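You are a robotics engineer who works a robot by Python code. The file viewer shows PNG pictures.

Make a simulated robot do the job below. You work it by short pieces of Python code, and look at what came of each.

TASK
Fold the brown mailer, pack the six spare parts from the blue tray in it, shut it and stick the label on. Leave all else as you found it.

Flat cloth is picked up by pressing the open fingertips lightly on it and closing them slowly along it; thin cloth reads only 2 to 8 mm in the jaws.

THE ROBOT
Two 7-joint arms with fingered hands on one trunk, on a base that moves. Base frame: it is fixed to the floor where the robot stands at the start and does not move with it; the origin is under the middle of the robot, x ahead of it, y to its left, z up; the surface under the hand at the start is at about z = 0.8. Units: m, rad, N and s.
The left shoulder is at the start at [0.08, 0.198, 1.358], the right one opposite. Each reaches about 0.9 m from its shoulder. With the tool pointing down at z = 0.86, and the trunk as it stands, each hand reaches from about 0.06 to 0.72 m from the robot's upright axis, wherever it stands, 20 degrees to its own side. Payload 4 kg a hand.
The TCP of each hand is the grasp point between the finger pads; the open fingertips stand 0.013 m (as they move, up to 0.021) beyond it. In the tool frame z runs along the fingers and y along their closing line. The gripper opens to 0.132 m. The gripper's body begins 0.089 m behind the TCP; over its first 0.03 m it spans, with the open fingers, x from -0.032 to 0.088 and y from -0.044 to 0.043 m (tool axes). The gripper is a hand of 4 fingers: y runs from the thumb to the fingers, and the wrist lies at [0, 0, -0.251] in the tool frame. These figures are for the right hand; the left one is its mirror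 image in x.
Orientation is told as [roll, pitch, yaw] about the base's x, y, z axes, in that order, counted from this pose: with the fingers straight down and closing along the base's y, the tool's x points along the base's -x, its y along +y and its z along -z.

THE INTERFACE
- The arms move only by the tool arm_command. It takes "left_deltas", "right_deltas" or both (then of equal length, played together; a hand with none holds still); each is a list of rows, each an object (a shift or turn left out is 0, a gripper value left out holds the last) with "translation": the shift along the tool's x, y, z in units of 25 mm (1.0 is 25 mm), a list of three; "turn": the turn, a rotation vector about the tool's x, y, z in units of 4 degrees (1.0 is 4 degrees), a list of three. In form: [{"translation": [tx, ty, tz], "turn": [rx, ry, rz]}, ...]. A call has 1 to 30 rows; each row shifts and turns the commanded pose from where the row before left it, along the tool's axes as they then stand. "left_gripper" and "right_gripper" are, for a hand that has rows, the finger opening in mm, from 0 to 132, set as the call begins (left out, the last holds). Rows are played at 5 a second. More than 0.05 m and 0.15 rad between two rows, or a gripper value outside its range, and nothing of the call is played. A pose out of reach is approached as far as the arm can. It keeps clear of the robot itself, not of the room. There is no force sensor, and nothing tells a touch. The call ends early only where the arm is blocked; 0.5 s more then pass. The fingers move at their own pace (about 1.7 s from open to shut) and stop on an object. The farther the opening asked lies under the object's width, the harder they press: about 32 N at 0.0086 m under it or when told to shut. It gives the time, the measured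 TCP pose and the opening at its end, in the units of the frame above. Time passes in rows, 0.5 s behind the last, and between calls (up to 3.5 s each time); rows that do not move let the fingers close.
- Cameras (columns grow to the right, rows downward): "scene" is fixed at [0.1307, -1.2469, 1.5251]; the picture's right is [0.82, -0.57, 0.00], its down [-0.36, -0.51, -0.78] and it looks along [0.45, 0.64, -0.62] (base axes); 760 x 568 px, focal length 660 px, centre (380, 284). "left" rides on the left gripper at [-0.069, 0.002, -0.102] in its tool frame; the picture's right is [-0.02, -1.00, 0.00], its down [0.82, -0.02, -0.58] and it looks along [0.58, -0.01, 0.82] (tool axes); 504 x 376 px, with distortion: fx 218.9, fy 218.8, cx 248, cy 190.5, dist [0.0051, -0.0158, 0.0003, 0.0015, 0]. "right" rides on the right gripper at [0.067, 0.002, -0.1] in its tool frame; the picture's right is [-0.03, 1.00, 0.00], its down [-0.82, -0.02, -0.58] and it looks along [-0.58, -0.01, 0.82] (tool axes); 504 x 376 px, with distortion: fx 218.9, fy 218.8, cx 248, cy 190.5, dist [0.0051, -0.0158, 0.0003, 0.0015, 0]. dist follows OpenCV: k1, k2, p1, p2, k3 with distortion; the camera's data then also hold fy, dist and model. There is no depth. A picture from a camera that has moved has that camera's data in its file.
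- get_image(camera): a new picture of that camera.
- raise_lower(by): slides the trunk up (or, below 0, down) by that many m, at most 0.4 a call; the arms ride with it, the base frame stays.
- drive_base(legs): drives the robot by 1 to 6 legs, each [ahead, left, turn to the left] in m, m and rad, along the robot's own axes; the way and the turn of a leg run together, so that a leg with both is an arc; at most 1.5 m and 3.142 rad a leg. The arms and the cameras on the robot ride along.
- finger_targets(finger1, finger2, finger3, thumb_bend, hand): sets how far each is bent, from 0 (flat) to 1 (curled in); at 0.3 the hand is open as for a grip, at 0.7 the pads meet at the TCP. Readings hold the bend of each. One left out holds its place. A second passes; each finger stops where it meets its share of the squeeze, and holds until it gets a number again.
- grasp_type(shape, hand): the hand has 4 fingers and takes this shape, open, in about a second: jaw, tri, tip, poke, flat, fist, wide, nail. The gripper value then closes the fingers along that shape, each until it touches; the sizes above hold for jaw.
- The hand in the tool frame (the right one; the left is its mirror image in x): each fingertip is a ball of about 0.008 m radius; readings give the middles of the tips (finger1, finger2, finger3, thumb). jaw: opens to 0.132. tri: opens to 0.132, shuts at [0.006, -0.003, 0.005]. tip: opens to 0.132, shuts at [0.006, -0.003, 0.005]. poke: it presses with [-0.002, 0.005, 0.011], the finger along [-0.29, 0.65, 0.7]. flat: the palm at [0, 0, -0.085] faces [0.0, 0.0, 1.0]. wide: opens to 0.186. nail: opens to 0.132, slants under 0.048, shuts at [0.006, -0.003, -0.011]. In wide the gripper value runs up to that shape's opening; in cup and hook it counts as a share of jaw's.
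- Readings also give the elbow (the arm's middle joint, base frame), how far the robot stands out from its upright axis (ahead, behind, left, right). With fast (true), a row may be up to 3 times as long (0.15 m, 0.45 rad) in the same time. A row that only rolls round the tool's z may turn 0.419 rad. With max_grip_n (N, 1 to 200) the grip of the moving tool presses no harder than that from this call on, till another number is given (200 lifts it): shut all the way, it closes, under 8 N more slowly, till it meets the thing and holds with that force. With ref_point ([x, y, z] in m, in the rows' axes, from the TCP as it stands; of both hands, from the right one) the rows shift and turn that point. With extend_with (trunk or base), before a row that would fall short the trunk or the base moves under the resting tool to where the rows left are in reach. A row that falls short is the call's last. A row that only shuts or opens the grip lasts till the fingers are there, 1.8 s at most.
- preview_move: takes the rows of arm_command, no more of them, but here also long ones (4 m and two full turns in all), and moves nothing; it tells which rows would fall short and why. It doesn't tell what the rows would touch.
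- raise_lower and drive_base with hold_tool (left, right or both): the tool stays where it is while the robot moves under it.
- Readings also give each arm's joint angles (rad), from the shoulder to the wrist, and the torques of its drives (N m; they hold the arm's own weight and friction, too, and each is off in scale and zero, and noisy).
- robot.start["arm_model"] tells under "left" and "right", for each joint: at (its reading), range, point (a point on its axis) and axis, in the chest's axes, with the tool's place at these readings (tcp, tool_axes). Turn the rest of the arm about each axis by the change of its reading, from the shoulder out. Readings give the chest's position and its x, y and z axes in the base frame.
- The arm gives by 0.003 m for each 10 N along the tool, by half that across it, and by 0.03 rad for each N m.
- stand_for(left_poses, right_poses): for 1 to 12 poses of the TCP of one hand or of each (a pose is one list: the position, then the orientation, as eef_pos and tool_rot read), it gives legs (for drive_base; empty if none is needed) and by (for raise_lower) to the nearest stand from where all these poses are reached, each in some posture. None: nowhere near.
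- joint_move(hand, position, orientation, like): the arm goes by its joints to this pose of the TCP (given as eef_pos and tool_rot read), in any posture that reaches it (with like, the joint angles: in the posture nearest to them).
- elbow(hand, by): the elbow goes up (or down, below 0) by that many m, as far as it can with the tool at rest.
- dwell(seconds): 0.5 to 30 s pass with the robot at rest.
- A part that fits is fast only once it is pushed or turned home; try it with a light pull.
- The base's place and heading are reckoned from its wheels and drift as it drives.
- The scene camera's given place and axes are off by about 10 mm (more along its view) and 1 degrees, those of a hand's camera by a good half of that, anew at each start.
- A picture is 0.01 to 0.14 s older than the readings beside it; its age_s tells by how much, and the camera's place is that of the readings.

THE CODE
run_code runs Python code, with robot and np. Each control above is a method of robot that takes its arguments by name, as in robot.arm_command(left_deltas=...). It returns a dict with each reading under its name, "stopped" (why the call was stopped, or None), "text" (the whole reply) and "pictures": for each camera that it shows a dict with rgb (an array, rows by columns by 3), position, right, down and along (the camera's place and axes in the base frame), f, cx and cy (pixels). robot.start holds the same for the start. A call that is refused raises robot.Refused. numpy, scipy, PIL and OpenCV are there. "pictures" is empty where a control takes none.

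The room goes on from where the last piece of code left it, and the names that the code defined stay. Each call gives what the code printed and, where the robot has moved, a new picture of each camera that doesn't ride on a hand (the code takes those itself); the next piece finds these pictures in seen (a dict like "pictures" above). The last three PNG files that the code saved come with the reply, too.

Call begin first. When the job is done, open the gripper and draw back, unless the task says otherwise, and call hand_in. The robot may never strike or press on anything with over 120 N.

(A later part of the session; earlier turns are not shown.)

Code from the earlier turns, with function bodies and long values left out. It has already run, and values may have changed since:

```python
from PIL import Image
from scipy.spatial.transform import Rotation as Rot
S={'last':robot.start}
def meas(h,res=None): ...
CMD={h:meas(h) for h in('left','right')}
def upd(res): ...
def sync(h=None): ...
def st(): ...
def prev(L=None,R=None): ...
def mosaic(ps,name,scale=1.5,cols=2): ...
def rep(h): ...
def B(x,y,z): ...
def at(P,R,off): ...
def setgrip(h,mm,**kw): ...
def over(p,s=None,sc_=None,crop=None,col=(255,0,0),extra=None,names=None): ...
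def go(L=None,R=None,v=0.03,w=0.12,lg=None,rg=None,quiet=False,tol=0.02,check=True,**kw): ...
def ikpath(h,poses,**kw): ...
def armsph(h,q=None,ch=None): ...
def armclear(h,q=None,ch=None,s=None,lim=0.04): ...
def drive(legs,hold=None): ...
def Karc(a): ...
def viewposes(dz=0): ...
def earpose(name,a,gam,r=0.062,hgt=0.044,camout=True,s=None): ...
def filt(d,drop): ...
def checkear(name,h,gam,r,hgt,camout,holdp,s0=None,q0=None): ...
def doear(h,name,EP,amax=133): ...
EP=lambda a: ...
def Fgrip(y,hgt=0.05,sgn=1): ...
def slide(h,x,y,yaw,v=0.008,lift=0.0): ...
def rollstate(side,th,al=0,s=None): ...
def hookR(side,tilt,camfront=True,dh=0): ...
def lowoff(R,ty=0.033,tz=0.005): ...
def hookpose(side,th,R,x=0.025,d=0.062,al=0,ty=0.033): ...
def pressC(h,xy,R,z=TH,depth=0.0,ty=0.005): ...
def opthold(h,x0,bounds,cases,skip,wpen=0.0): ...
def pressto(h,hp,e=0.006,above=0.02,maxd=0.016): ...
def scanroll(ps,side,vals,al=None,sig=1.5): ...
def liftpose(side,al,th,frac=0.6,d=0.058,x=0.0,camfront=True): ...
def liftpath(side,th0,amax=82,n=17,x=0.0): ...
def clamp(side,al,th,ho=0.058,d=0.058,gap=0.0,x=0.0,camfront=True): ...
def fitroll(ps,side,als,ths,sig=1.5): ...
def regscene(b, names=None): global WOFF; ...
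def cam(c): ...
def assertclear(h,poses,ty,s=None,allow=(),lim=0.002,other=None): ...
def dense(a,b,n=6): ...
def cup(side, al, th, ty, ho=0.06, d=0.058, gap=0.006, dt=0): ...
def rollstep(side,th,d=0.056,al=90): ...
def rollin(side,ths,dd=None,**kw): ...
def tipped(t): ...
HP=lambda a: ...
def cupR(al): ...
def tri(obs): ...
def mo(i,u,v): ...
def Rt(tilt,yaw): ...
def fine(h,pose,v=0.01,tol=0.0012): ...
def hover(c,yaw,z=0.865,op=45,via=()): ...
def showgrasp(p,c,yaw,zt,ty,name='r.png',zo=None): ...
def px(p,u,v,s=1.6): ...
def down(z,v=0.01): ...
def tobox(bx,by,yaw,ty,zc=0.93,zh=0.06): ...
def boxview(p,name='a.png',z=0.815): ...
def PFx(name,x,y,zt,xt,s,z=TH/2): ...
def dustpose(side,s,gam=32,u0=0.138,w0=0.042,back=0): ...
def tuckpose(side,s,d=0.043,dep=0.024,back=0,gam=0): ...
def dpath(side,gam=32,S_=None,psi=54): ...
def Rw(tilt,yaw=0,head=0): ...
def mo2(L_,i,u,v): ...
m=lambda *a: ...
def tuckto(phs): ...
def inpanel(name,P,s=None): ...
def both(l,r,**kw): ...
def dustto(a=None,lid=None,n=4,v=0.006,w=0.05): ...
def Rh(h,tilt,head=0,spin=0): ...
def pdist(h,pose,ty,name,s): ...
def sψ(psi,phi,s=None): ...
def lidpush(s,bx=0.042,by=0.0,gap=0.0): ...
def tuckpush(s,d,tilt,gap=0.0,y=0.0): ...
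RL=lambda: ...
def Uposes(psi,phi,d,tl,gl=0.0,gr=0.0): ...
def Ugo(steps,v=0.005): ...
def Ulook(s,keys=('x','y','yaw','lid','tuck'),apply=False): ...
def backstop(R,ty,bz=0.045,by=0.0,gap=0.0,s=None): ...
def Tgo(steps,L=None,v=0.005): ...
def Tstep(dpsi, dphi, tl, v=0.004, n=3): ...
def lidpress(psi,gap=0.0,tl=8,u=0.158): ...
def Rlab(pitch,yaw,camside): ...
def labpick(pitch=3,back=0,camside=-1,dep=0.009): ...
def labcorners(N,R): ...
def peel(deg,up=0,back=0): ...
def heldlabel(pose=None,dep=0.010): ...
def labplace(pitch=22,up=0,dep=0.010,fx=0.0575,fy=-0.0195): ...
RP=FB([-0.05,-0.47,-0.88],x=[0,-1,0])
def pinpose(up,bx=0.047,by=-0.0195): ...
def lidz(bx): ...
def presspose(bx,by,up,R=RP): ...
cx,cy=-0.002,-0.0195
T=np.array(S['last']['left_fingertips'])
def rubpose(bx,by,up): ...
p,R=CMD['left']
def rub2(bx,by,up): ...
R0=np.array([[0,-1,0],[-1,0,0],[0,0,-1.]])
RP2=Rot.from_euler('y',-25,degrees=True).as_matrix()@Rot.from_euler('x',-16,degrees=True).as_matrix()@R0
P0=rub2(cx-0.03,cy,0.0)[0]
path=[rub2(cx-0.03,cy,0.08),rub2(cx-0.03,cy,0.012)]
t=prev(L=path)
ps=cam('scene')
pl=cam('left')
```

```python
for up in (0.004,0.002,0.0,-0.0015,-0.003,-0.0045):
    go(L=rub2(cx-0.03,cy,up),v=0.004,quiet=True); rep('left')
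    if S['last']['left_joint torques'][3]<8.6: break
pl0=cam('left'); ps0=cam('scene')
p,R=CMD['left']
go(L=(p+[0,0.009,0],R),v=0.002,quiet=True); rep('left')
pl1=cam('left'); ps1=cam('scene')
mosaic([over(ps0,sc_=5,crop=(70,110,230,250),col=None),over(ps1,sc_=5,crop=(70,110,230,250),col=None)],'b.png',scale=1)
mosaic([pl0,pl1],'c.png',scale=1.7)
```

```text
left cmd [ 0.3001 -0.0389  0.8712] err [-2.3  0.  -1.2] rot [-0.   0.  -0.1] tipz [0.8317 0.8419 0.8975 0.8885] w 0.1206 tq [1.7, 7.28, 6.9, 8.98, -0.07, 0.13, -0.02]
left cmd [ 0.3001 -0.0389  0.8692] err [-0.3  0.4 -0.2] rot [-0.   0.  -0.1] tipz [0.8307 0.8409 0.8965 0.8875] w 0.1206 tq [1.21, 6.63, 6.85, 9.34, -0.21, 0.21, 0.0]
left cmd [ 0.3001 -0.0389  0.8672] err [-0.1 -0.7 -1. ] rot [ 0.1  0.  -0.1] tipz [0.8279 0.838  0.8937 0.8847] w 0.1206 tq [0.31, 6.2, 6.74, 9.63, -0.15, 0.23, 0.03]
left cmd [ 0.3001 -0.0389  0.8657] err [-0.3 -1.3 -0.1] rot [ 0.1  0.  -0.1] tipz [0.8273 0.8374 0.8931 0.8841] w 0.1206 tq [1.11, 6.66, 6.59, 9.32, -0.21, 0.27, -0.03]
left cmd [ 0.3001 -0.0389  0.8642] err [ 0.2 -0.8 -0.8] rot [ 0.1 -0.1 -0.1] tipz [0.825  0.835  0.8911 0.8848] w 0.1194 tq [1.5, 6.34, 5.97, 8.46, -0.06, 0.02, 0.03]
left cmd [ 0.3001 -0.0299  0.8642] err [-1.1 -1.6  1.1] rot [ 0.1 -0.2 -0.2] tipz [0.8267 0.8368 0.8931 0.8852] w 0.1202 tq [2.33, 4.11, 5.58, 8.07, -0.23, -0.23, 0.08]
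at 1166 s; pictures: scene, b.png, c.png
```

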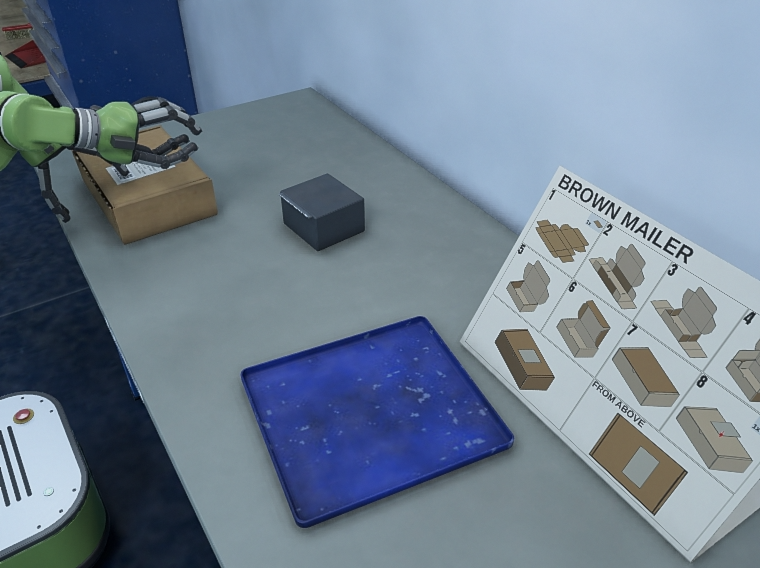

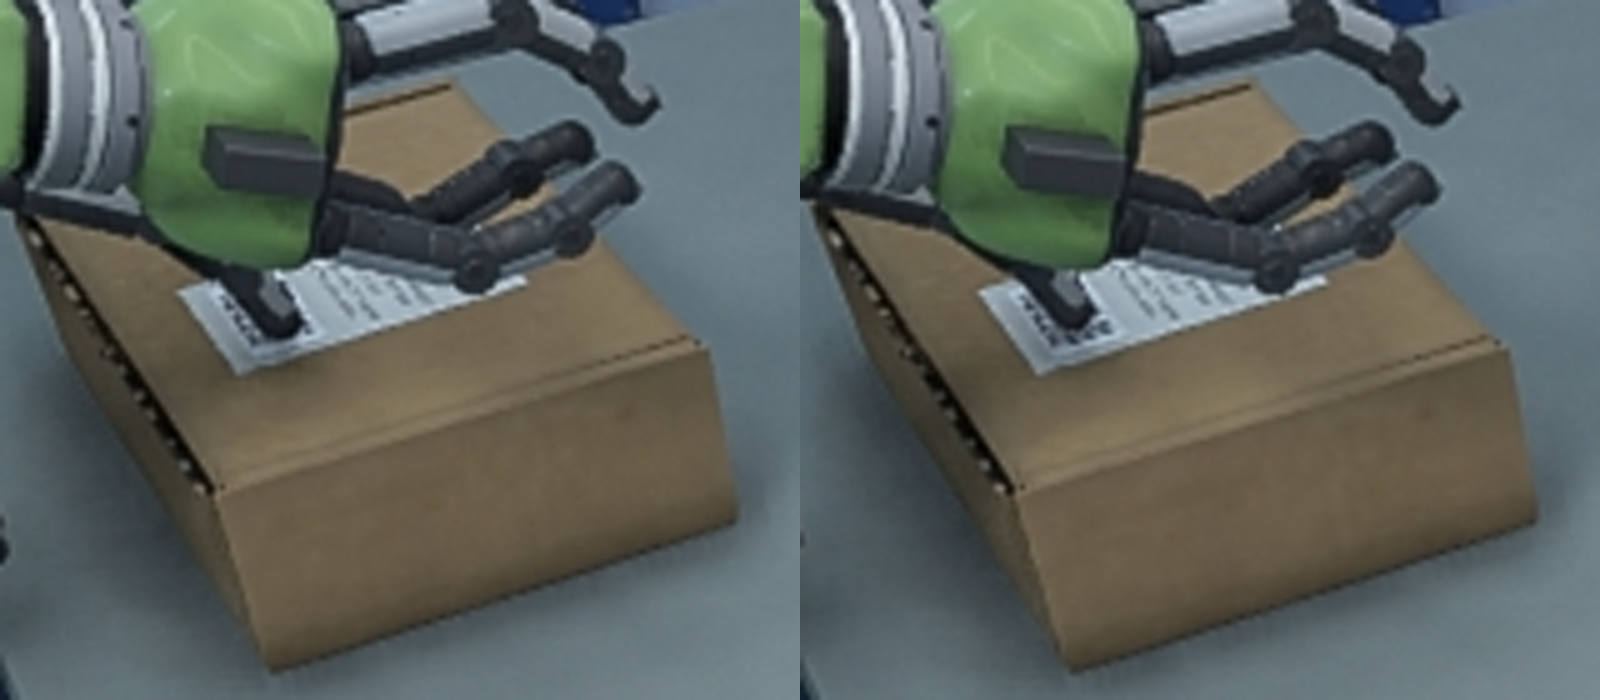

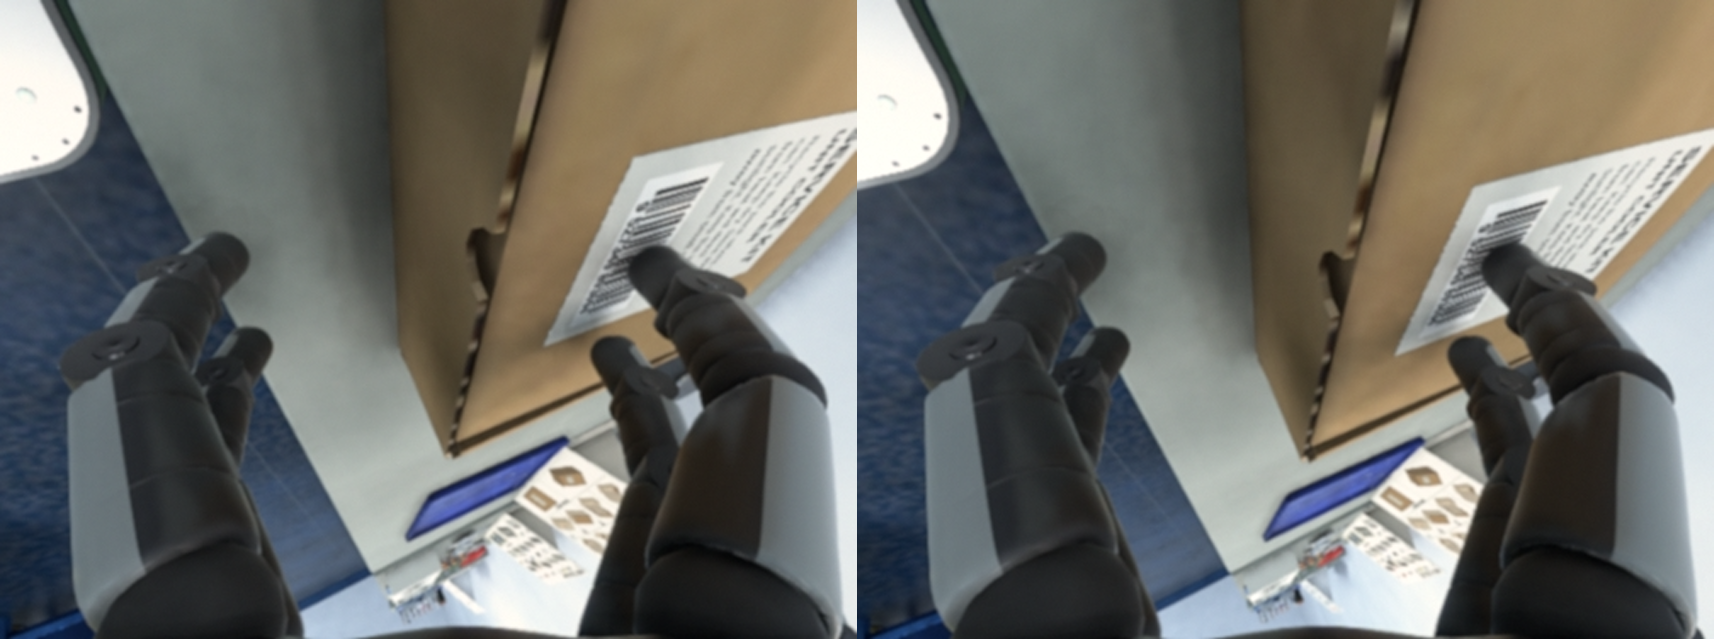

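```python
p,R=CMD['left']
go(L=(p+[0,0,0.02],R),v=0.005,quiet=True)
go(L=[(p+[0,0,0.11],R),(np.array([0.40,0.06,1.06]),RP)],v=0.02,w=0.06,quiet=True); rep('left'); print(S['last']['left_joint angles'])
pl=cam('left')
Image.fromarray(over(pl,col=None)).save('b.png')
p,R=CMD['right']
t=prev(R=[(p+[0.03,-0.03,0.06],Rot.from_euler('y',15,degrees=True).as_matrix()@R),(p+[0.04,-0.10,0.10],Rot.from_euler('y',25,degrees=True).as_matrix()@R)])
t=prev(L=(np.array([0.42,0.22,1.10]),RP))
```

```text
left cmd [0.4  0.06 1.06] err [ 0.7 -1.  -0.9] rot [ 0.1  0.1 -0. ] tipz [1.0497 1.0676 1.0577 1.0422] w 0.1196 tq [0.11, 18.05, 7.91, 8.38, 0.16, 0.28, -0.03]
[-0.031, 0.084, 1.597, 0.374, 1.744, -2.749, -1.655]
every row is in reach
right fingertips at the last pose, as now bent (base frame): [[0.507, -0.279, 1.112], [0.507, -0.315, 1.113], [0.485, -0.315, 1.092], [0.485, -0.278, 1.093]]
left hand would fall short: row 1 (row 1: joint 3, 4, 6 at its end (1 is at the shoulder); short by 0.063 m and 0.0 rad; the last pose is in reach with the trunk moved by 0.05 m; with extend_with the robot looks for a place from which the rows are in reach)
left fingertips at the last pose, as now bent (base frame): [[0.351, 0.233, 1.091], [0.352, 0.201, 1.108], [0.487, 0.2, 1.099], [0.487, 0.232, 1.083]]
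at 1171 s; pictures: scene, b.png
```

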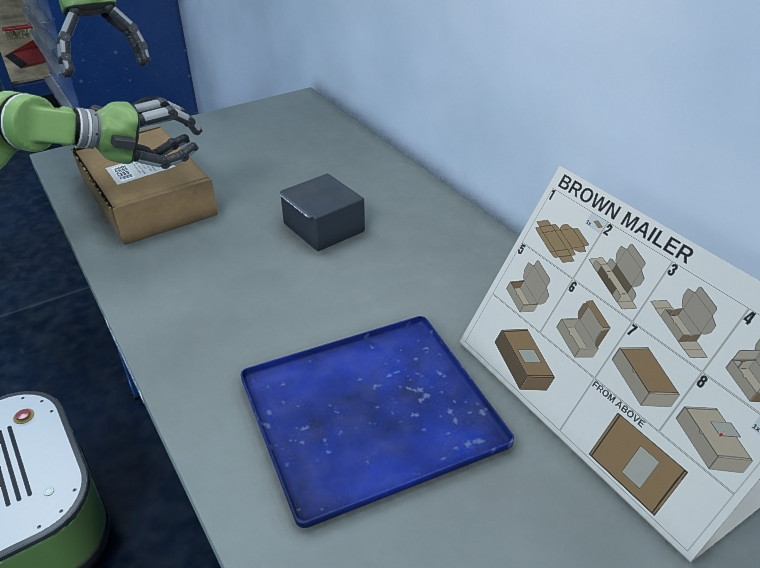

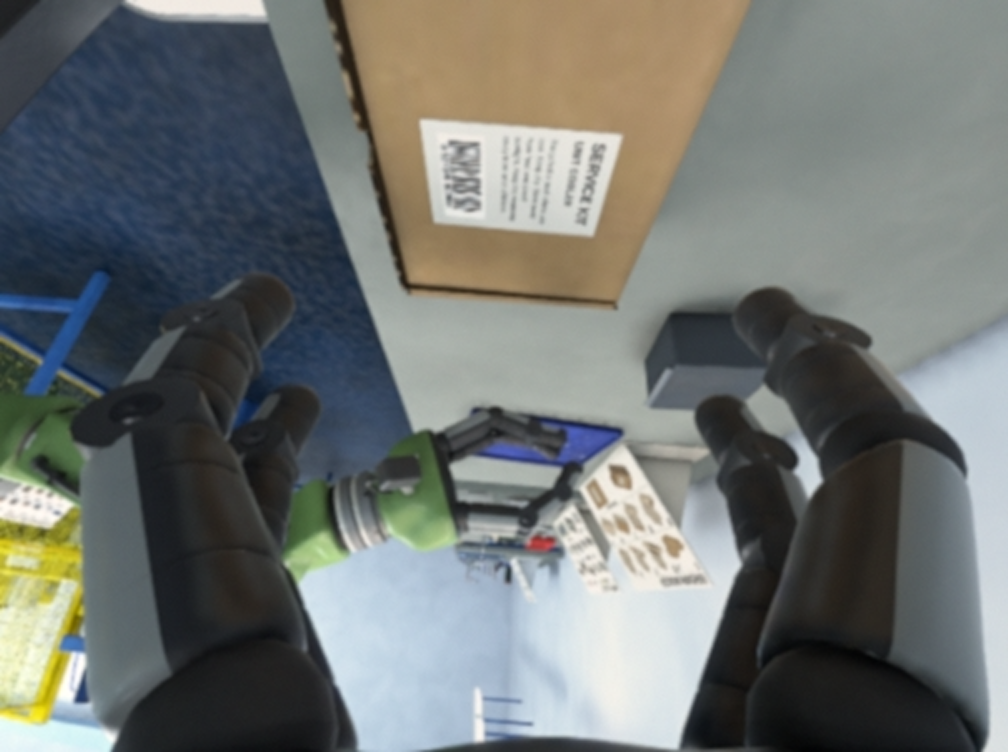

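```python
p,R=CMD['right']
go(R=[(p+[0.03,-0.03,0.06],Rot.from_euler('y',15,degrees=True).as_matrix()@R),(p+[0.04,-0.08,0.10],Rot.from_euler('y',25,degrees=True).as_matrix()@R)],v=0.015,w=0.05,quiet=True)
setgrip('right',132); setgrip('left',132)
r=upd(robot.raise_lower(by=0.06)); sync()
upd(robot.dwell(seconds=5))
st()
ps=cam('scene'); pl=cam('left'); pr=cam('right')
s0=robot.start['pictures']['scene']
mosaic([s0,ps],'a.png',scale=1.2)
Image.fromarray(over(ps,sc_=4,crop=(30,90,270,260),col=None)).save('b.png')
mosaic([pl,pr],'c.png',scale=1.6)
```

```text
right 0.1316 [[0.018, 0.0741, 0.0044], [-0.0184, 0.075, 0.0045], [-0.0181, -0.0738, 0.0054], [0.0189, -0.0739, 0.0056]]
left 0.1308 [[-0.0181, 0.0732, 0.0051], [0.0181, 0.0745, 0.0052], [0.0183, -0.0739, 0.0058], [-0.0183, -0.0741, 0.0039]]
left [0.4013 0.0599 1.119 ] rpy [ 3.6 27.8 91.6] err mm [-1.7 -0.7  0.5] deg [0. 0. 0.] grip 0.1308 q [-0.03  0.09  1.62  0.35  1.76 -2.76 -1.64]
right [ 0.4833 -0.2791  1.1605] rpy [ 43.1   0.3 -90.3] err mm [-0.1  0.   0.4] deg [-0.1 -0.2 -0. ] grip 0.1316 q [ 0.2  -0.3   1.57  1.06  0.76 -1.93  0.49]
at 1184 s; pictures: scene, a.png, b.png, c.png
```

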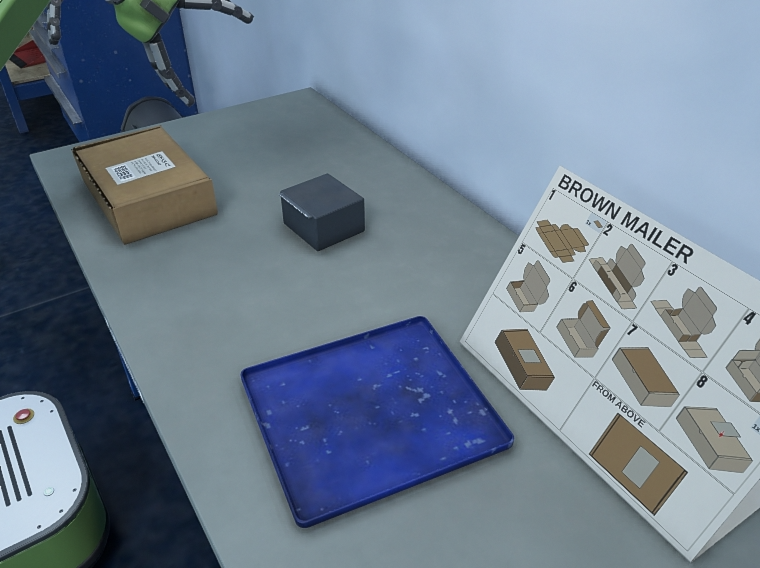

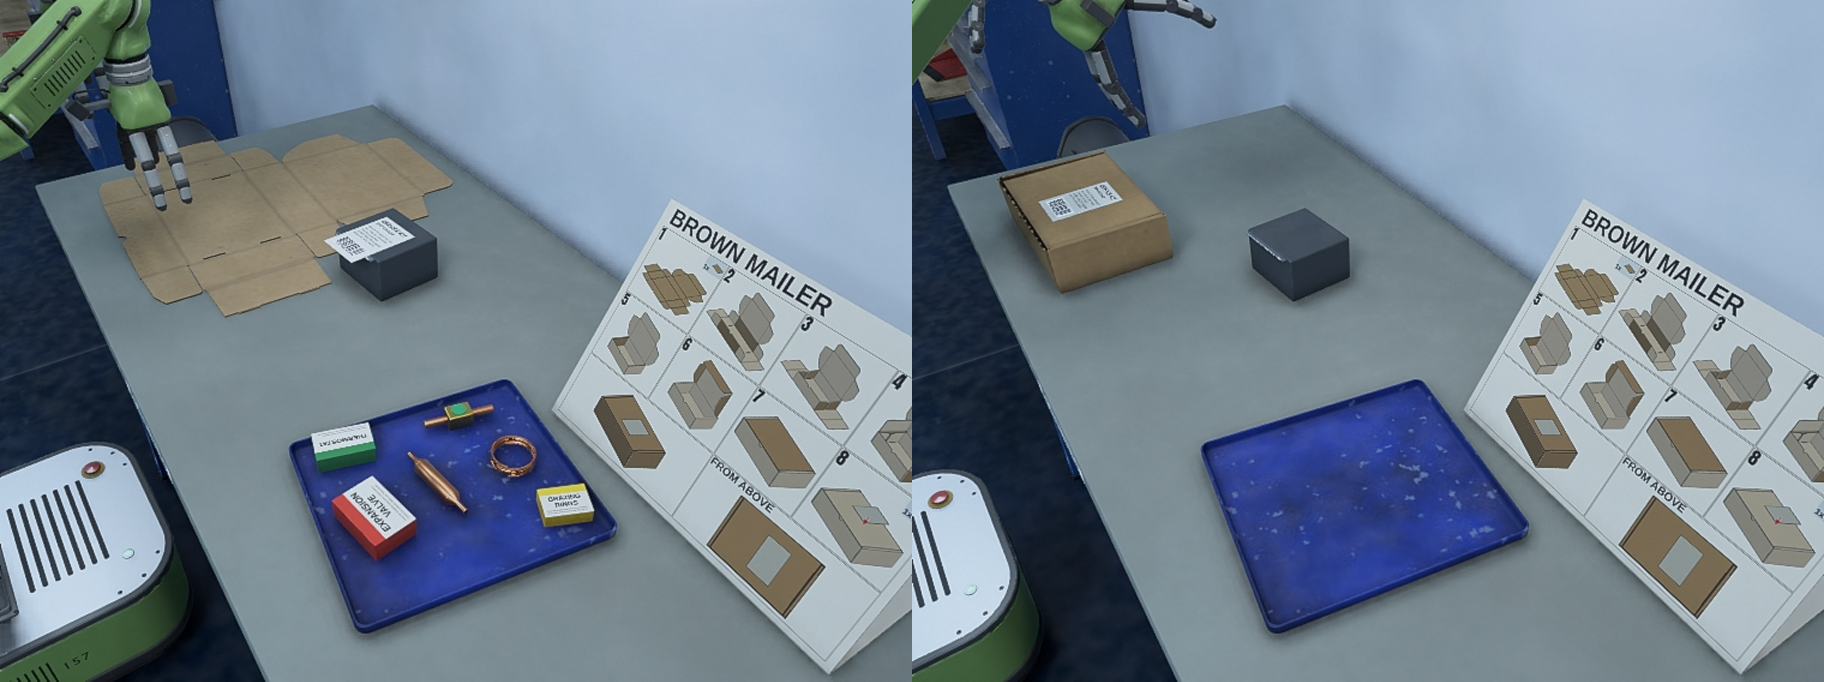

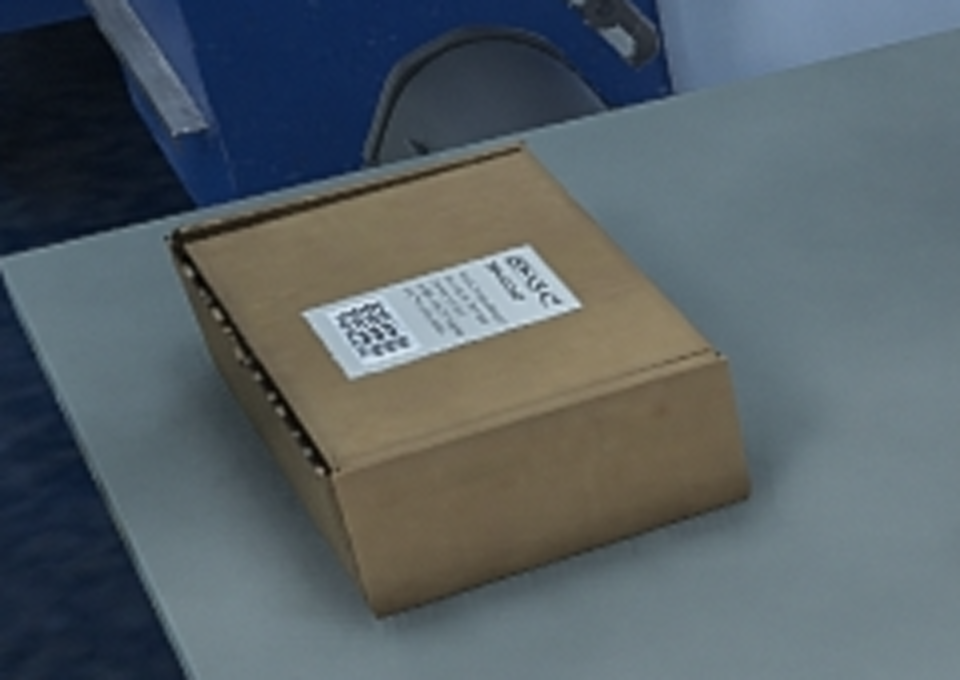

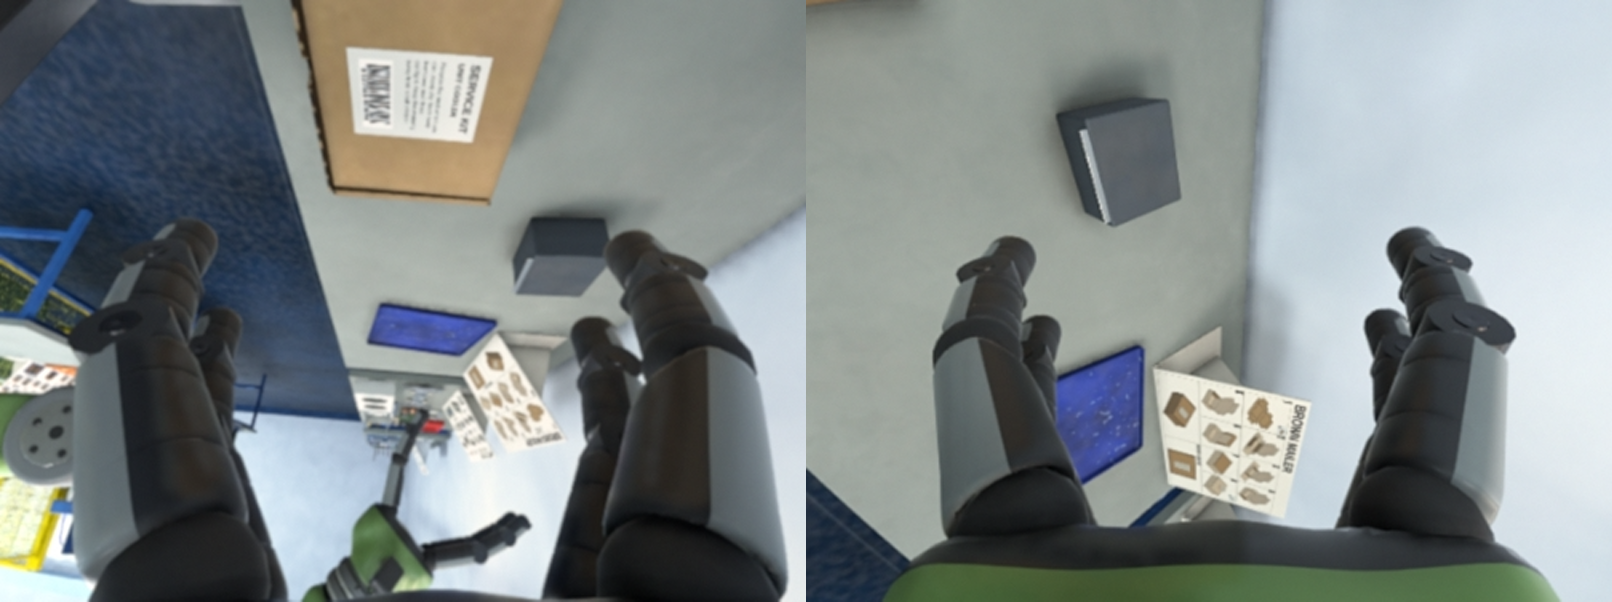

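Request:
hand_in()

```text
Handed in.
```

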